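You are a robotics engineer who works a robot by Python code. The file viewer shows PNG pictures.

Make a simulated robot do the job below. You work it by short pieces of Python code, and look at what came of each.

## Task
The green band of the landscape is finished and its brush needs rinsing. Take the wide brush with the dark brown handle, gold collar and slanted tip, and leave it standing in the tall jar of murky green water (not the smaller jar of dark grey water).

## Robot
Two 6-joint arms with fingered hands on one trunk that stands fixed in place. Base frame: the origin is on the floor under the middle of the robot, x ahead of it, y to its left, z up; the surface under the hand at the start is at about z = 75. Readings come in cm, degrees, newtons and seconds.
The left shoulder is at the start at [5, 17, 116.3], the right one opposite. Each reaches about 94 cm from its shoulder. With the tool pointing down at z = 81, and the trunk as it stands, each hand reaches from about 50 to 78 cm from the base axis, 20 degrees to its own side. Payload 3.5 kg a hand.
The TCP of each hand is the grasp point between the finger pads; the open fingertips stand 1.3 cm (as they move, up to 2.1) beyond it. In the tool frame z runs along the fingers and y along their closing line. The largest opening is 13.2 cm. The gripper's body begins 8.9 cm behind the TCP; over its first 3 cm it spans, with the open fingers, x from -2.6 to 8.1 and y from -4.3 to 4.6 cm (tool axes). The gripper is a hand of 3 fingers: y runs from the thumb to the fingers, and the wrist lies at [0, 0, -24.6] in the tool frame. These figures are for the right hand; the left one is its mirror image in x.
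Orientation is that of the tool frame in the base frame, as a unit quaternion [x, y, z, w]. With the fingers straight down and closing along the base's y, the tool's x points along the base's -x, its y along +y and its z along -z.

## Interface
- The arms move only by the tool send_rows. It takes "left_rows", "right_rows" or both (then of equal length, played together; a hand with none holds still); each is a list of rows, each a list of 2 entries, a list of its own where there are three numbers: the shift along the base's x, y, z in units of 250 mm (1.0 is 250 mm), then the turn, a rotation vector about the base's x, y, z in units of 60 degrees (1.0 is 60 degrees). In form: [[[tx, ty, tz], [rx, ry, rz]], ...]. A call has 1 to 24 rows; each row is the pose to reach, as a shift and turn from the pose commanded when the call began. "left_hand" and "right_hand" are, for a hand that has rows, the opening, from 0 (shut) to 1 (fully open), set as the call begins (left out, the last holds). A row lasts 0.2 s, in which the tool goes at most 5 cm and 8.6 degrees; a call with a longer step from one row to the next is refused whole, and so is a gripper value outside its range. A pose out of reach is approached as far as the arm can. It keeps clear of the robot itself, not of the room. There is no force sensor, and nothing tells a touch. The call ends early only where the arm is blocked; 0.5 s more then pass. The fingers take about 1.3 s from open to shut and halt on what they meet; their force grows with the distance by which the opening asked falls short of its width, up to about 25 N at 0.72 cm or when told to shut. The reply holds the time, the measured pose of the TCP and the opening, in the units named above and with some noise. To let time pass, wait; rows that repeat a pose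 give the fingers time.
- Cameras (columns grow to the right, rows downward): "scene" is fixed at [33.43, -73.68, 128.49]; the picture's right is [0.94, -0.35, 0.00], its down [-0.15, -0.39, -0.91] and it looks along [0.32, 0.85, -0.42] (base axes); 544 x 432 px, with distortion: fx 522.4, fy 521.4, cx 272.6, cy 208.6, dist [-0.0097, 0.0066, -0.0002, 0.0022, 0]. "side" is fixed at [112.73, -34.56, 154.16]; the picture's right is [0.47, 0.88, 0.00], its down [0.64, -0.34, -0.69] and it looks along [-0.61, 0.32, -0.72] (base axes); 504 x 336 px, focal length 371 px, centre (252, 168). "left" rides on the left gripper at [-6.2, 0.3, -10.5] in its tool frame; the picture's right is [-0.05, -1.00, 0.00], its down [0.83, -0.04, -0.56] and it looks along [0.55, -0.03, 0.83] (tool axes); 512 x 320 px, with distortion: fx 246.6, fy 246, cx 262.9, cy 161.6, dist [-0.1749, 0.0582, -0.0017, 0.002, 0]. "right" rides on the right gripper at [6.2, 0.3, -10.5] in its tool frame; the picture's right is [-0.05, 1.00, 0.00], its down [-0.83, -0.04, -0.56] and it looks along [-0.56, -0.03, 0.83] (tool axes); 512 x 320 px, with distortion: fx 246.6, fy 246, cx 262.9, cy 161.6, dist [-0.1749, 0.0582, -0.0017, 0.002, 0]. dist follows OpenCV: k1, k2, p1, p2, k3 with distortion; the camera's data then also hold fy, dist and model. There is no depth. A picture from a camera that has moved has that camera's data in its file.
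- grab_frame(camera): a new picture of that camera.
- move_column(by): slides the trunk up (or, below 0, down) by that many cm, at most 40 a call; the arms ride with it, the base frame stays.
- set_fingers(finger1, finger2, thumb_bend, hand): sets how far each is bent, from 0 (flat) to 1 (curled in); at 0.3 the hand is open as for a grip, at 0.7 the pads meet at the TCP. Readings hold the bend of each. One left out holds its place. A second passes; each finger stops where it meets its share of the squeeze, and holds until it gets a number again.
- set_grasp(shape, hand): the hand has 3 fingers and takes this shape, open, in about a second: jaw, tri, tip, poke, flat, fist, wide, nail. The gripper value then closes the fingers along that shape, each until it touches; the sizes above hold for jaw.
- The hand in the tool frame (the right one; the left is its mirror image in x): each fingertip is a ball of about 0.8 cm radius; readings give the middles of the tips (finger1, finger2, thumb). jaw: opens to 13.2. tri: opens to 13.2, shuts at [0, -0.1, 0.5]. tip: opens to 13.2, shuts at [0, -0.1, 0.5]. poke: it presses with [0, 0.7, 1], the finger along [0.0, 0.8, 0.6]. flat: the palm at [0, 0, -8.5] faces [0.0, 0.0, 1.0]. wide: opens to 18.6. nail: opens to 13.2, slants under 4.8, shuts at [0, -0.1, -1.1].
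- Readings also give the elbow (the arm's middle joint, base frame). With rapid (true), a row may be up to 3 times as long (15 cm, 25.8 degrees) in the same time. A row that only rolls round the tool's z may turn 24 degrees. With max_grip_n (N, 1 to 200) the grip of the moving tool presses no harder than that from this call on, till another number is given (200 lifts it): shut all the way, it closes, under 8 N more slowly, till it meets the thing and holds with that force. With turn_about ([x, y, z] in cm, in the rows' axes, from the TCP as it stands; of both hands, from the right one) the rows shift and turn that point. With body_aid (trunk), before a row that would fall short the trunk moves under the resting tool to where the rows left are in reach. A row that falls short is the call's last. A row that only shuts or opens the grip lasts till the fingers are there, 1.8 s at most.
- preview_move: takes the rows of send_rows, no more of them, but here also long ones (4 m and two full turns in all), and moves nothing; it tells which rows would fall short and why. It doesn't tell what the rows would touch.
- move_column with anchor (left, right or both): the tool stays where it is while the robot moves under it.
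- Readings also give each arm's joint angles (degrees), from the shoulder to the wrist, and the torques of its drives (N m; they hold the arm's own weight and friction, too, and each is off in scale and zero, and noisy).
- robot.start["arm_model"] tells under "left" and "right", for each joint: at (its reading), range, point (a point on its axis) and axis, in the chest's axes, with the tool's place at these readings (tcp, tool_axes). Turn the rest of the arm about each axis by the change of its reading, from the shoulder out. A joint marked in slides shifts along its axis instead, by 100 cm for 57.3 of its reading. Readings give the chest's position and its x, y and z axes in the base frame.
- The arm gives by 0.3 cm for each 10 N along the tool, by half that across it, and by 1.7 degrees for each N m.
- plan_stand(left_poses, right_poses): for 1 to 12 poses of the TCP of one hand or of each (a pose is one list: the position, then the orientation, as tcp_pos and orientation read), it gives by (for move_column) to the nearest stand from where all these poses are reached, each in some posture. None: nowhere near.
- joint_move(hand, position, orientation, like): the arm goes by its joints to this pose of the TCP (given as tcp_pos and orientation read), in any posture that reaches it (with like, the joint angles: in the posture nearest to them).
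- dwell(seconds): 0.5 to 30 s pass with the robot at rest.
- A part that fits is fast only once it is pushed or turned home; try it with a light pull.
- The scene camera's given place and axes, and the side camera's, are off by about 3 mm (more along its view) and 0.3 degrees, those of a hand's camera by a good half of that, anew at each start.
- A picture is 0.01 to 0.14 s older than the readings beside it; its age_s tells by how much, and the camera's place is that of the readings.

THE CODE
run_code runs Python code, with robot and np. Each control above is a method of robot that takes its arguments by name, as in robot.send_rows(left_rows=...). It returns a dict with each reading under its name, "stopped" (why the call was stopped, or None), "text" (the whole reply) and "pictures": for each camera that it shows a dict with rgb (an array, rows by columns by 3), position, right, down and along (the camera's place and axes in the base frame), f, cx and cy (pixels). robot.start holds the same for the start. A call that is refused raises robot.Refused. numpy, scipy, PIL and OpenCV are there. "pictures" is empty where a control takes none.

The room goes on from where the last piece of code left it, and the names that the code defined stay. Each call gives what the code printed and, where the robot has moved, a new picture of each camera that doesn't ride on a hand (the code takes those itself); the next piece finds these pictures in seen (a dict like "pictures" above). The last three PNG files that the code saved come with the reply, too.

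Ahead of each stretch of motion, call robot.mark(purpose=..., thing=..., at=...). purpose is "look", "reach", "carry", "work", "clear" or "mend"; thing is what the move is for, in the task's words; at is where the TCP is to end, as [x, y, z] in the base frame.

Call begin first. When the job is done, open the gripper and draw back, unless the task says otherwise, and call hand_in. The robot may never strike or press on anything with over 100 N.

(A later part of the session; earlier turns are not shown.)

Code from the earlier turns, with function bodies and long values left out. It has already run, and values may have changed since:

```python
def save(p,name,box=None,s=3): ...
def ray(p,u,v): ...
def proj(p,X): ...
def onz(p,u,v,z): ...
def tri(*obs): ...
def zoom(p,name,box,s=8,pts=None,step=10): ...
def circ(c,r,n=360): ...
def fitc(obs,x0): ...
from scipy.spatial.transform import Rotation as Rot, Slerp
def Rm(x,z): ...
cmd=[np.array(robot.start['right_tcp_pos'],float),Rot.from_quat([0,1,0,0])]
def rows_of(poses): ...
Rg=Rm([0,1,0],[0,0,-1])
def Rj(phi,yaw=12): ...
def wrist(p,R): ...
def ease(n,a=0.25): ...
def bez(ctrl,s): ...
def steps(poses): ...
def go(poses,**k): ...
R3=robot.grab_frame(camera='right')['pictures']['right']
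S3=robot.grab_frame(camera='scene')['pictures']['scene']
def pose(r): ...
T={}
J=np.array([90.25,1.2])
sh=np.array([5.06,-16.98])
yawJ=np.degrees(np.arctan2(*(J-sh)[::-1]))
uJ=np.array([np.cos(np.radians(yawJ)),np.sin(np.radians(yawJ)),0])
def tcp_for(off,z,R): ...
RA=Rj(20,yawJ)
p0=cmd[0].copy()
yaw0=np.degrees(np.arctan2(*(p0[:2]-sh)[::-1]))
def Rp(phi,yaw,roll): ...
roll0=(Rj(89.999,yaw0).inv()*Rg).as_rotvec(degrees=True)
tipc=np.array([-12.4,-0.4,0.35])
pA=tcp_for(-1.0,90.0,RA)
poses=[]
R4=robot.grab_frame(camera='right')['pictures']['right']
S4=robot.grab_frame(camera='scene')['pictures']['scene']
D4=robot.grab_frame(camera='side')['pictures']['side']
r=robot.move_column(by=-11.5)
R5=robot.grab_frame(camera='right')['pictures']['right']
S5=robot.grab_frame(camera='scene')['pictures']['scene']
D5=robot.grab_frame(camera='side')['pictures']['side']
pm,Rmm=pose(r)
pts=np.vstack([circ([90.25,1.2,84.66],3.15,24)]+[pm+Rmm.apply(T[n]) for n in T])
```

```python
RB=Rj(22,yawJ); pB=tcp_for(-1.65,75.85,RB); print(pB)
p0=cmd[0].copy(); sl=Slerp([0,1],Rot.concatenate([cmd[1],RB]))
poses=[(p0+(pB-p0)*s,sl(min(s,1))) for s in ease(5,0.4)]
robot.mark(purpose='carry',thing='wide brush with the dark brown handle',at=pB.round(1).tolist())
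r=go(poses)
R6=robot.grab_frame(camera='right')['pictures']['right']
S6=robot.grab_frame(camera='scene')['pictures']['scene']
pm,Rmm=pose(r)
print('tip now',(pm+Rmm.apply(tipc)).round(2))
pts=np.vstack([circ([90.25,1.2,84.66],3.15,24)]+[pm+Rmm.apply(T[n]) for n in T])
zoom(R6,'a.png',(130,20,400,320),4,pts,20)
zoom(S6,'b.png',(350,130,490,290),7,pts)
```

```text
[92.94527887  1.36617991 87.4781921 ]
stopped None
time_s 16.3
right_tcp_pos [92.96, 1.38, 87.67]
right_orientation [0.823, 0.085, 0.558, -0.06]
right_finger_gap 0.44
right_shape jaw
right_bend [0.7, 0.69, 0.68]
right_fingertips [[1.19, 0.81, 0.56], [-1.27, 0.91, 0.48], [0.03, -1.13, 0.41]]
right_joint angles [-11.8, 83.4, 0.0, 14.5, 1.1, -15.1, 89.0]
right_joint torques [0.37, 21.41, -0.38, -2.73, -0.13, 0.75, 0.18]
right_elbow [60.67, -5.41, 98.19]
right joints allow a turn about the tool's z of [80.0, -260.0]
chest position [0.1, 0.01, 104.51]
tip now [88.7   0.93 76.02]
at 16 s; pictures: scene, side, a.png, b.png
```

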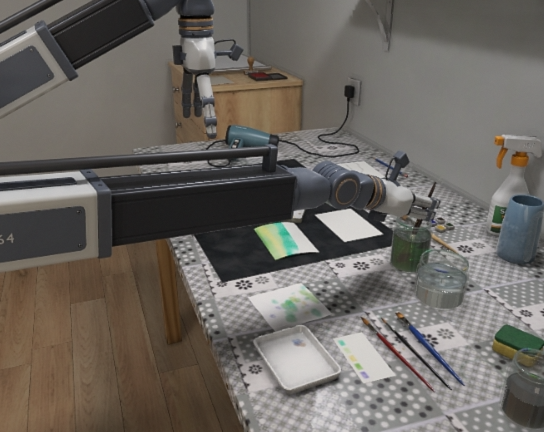

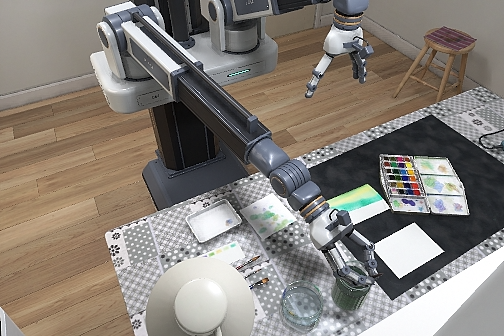

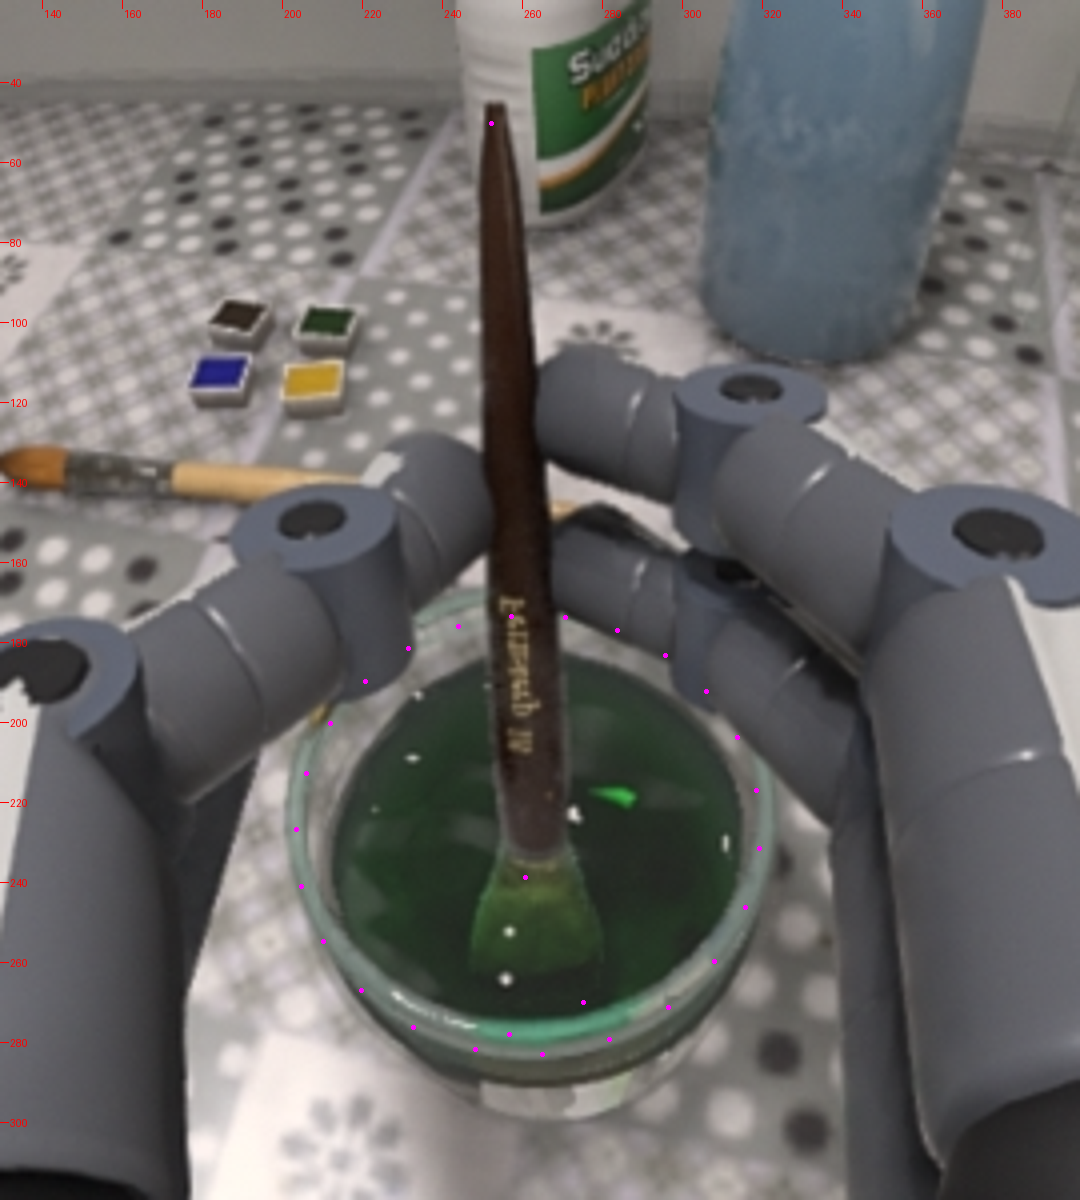

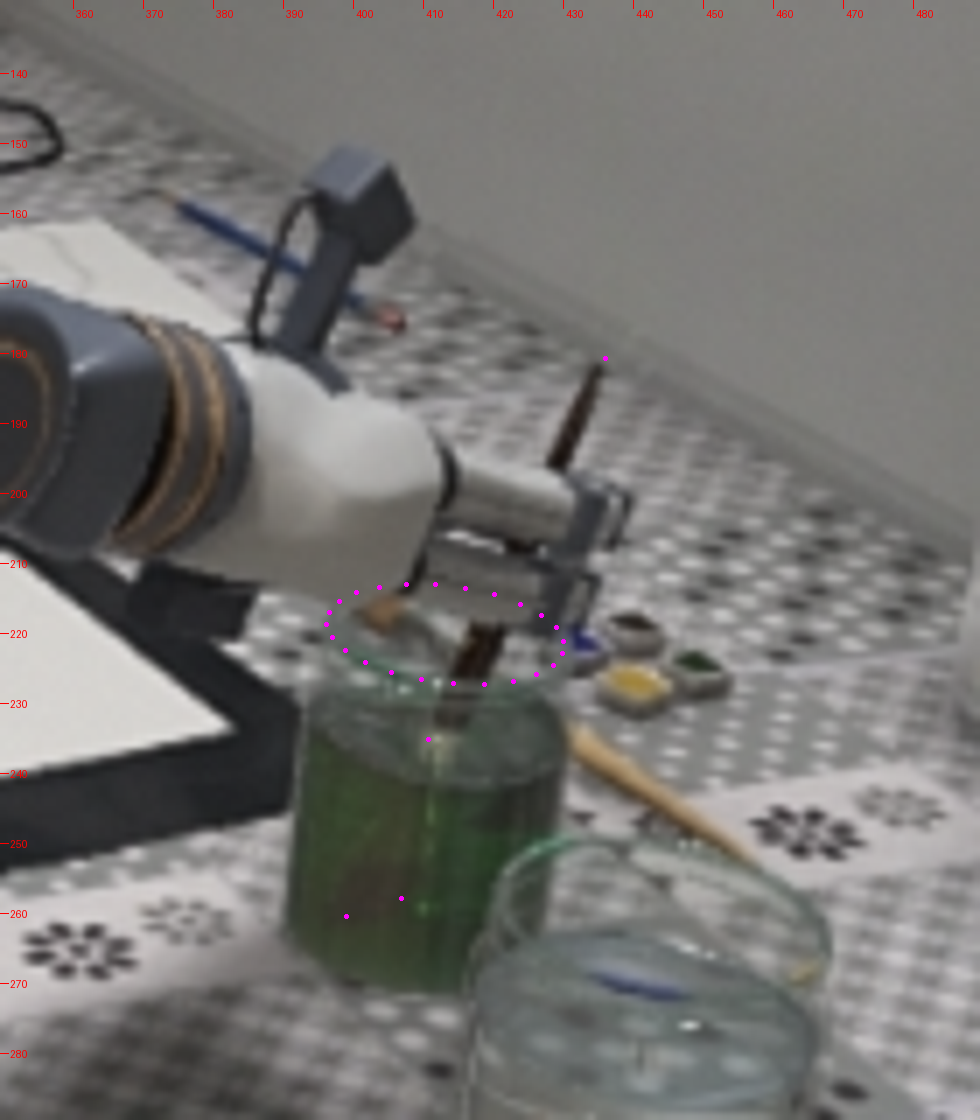

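```python
pC=cmd[0]+RB.apply([0,0,-16])+[0,0,4]
robot.mark(purpose='clear',thing='wide brush with the dark brown handle',at=pC.round(1).tolist())
r=go([(cmd[0].copy(),RB)],right_hand=0.5)
R7=robot.grab_frame(camera='right')['pictures']['right']
S7=robot.grab_frame(camera='scene')['pictures']['scene']
save(R7,'a.png',None,2)
zoom(S7,'b.png',(350,130,490,290),7)
```

```text
stopped None
time_s 17.9
right_tcp_pos [92.95, 1.38, 87.69]
right_orientation [0.823, 0.085, 0.558, -0.06]
right_finger_gap 6.57
right_shape jaw
right_bend [0.5, 0.5, 0.5]
right_fingertips [[1.25, 3.96, 0.44], [-1.21, 4.09, 0.66], [0.02, -4.2, 0.41]]
right_joint angles [-11.8, 83.4, 0.0, 14.5, 1.1, -15.1, 89.0]
right_joint torques [0.11, 21.3, -0.6, -2.5, -0.06, 0.68, 0.07]
right_elbow [60.67, -5.41, 98.19]
right joints allow a turn about the tool's z of [80.0, -260.0]
chest position [0.1, 0.01, 104.51]
at 18 s; pictures: scene, side, a.png, b.png
```

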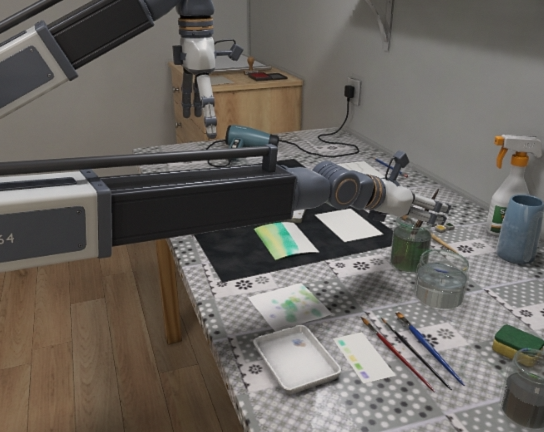

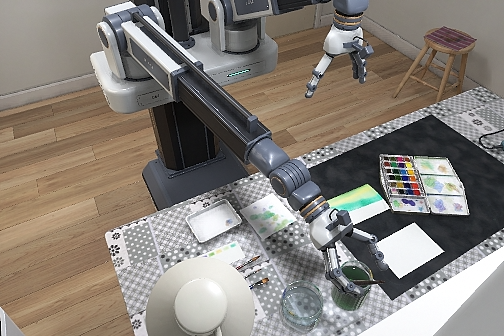

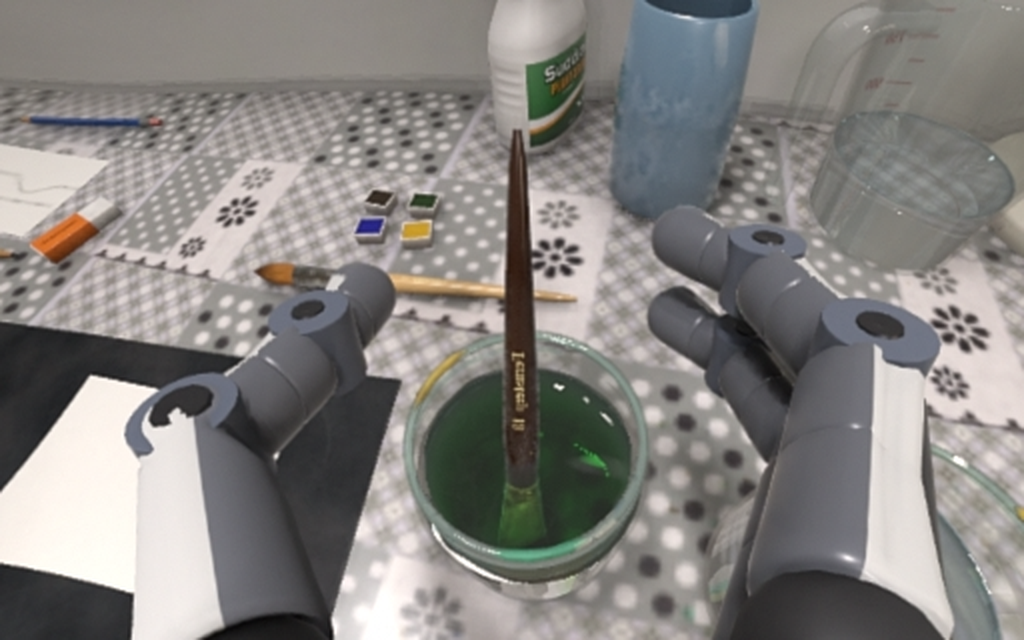

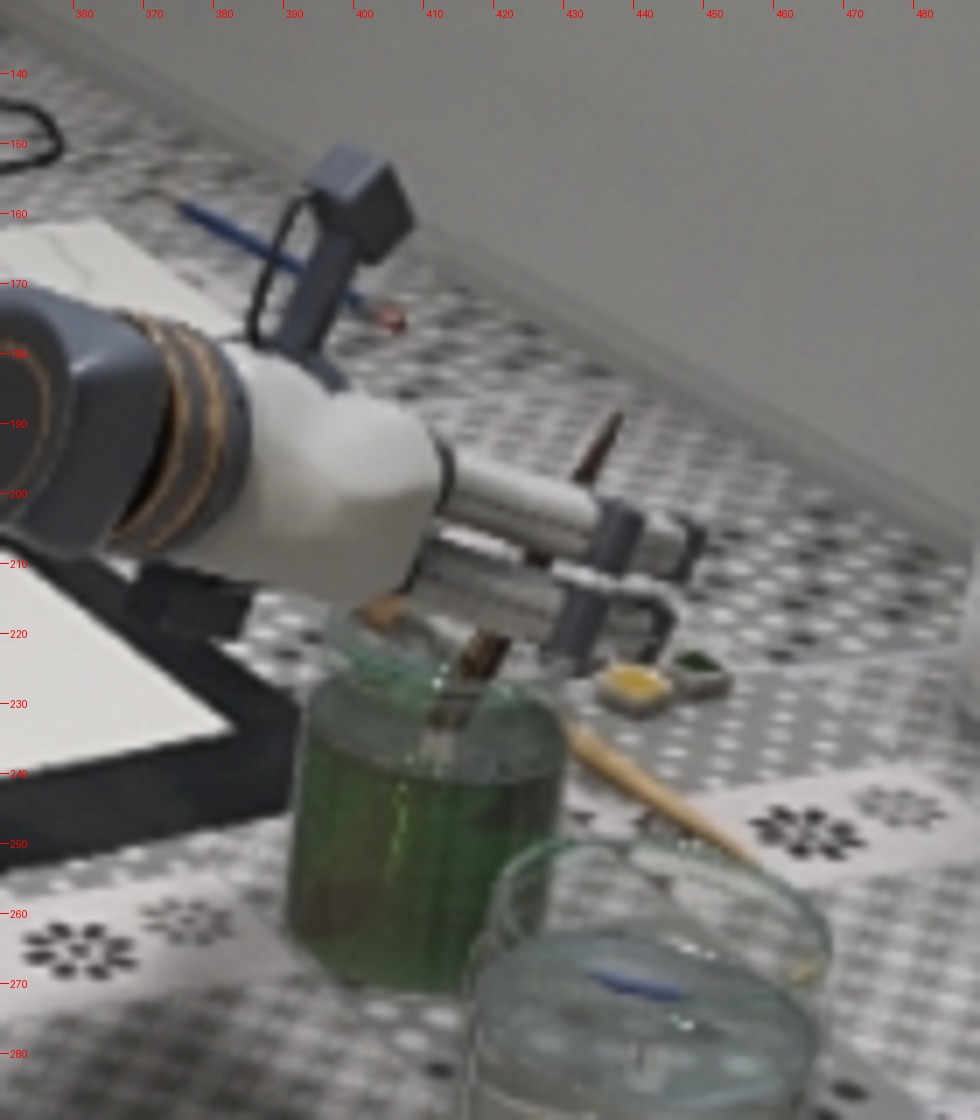

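```python
p0=cmd[0].copy()
poses=[(p0+(pC-p0)*s,RB) for s in ease(8,0.35)]
print(steps(poses))
r=go(poses,right_hand=1.0)
R8=robot.grab_frame(camera='right')['pictures']['right']
S8=robot.grab_frame(camera='scene')['pictures']['scene']
D8=robot.grab_frame(camera='side')['pictures']['side']
save(R8,'a.png',None,2)
zoom(S8,'b.png',(350,150,490,310),7,circ([90.25,1.2,84.66],3.15,24))
zoom(D8,'c.png',(270,230,410,336),7,circ([90.25,1.2,84.66],3.15,24))
```

```text
(np.float64(3.43), np.float64(0.0))
stopped None
time_s 19.9
right_tcp_pos [78.36, -1.62, 97.46]
right_orientation [0.823, 0.085, 0.558, -0.06]
right_finger_gap 13.12
right_shape jaw
right_bend [0.3, 0.3, 0.3]
right_fingertips [[1.16, 7.35, 0.52], [-1.2, 7.42, 0.45], [0.06, -7.62, 0.35]]
right_joint angles [-11.8, 92.4, 0.0, 5.7, 0.7, -24.0, 89.4]
right_joint torques [0.36, 17.38, -0.23, 0.8, -0.01, 0.65, 0.07]
right_elbow [45.94, -8.35, 106.31]
right joints allow a turn about the tool's z of [80.0, -260.0]
chest position [0.08, 0.01, 104.51]
at 20 s; pictures: scene, side, a.png, b.png, c.png
```

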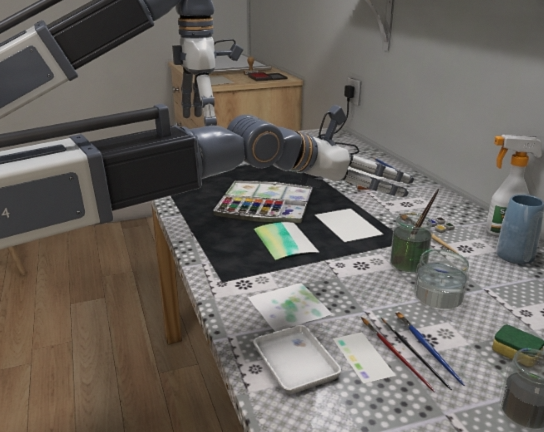

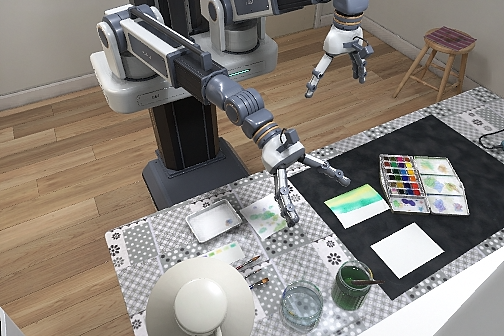

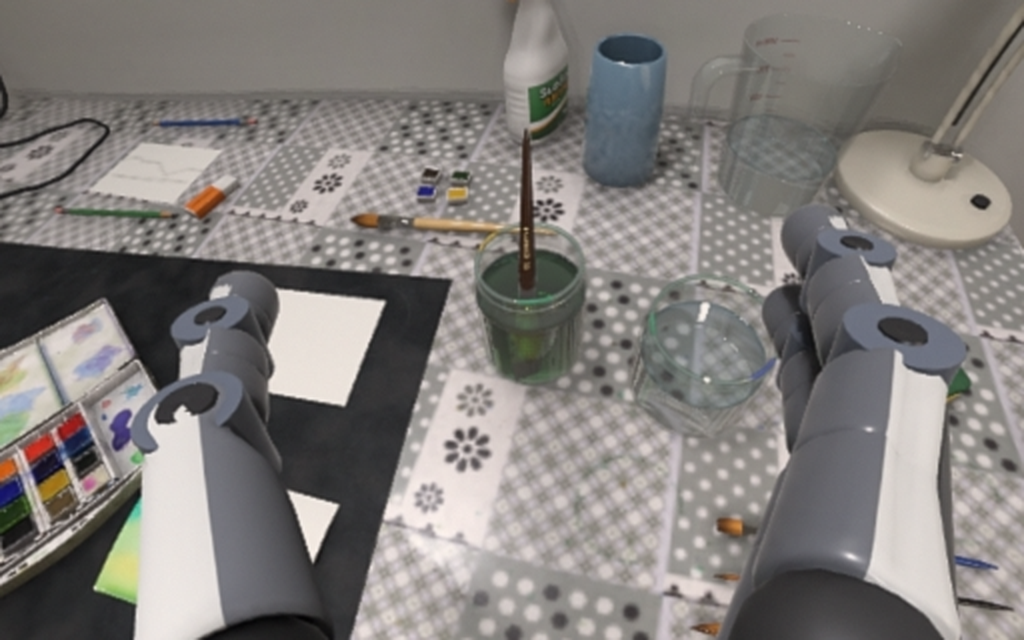

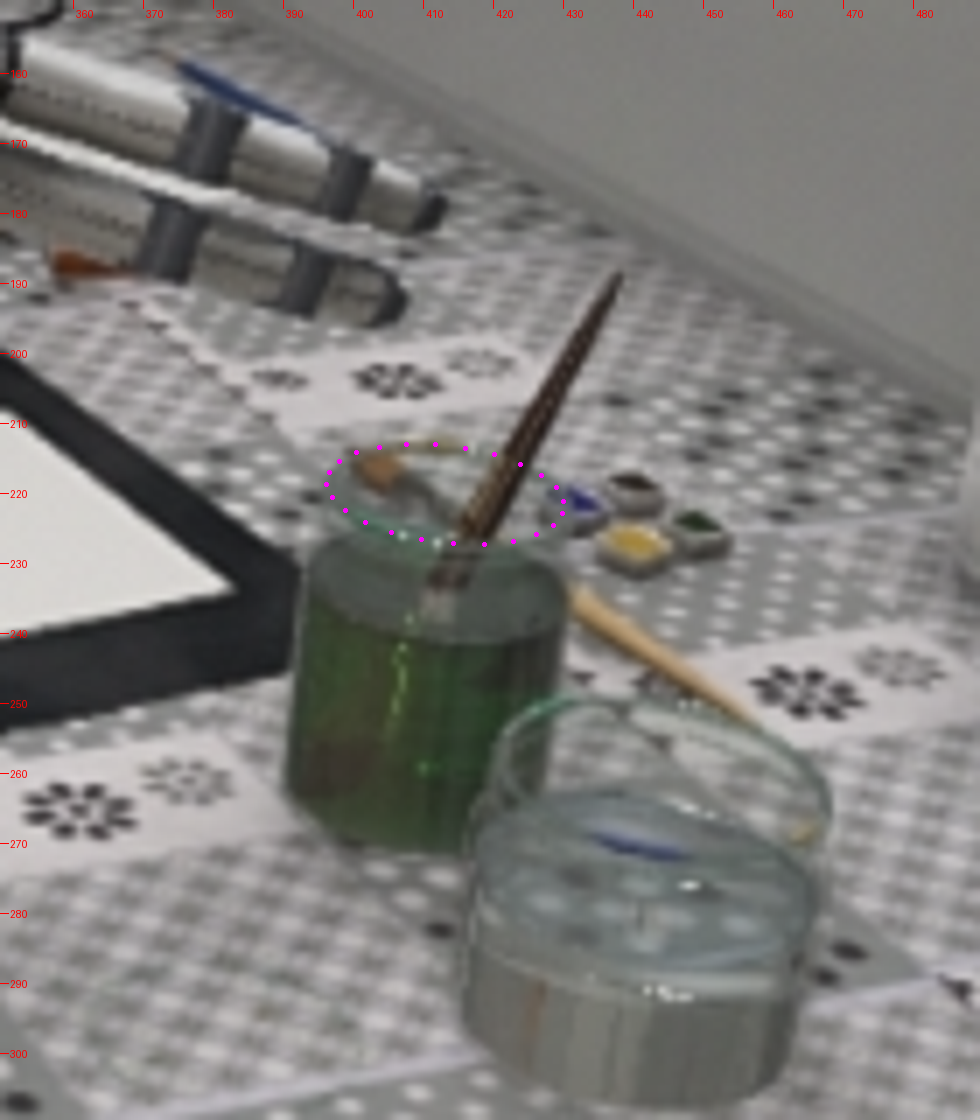

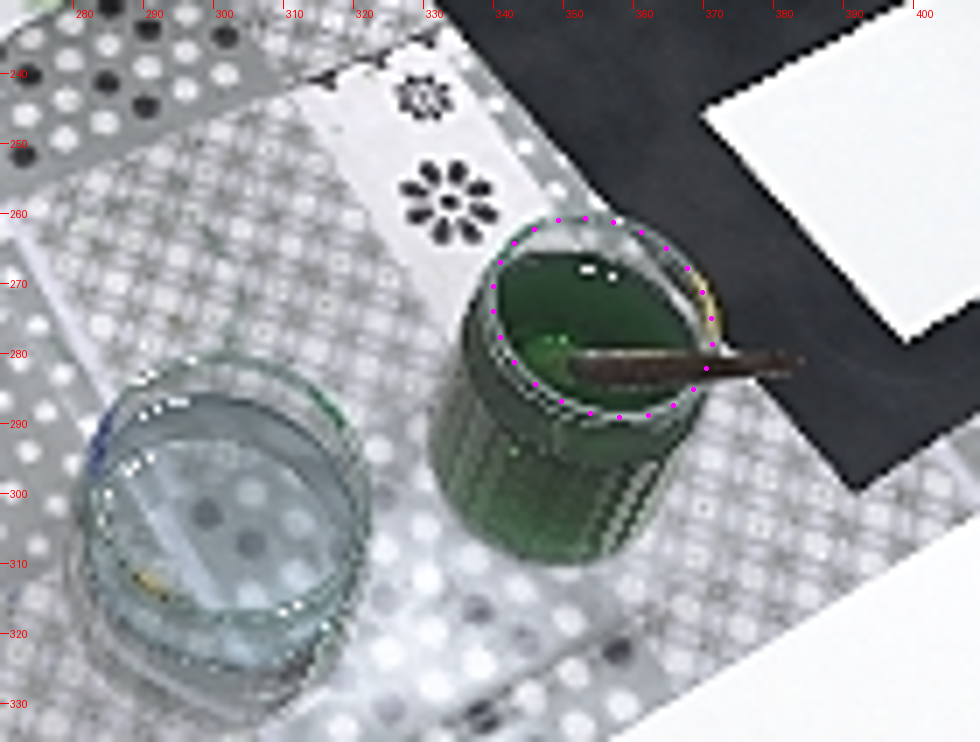

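Request:
hand_in()

```text
Handed in.
```

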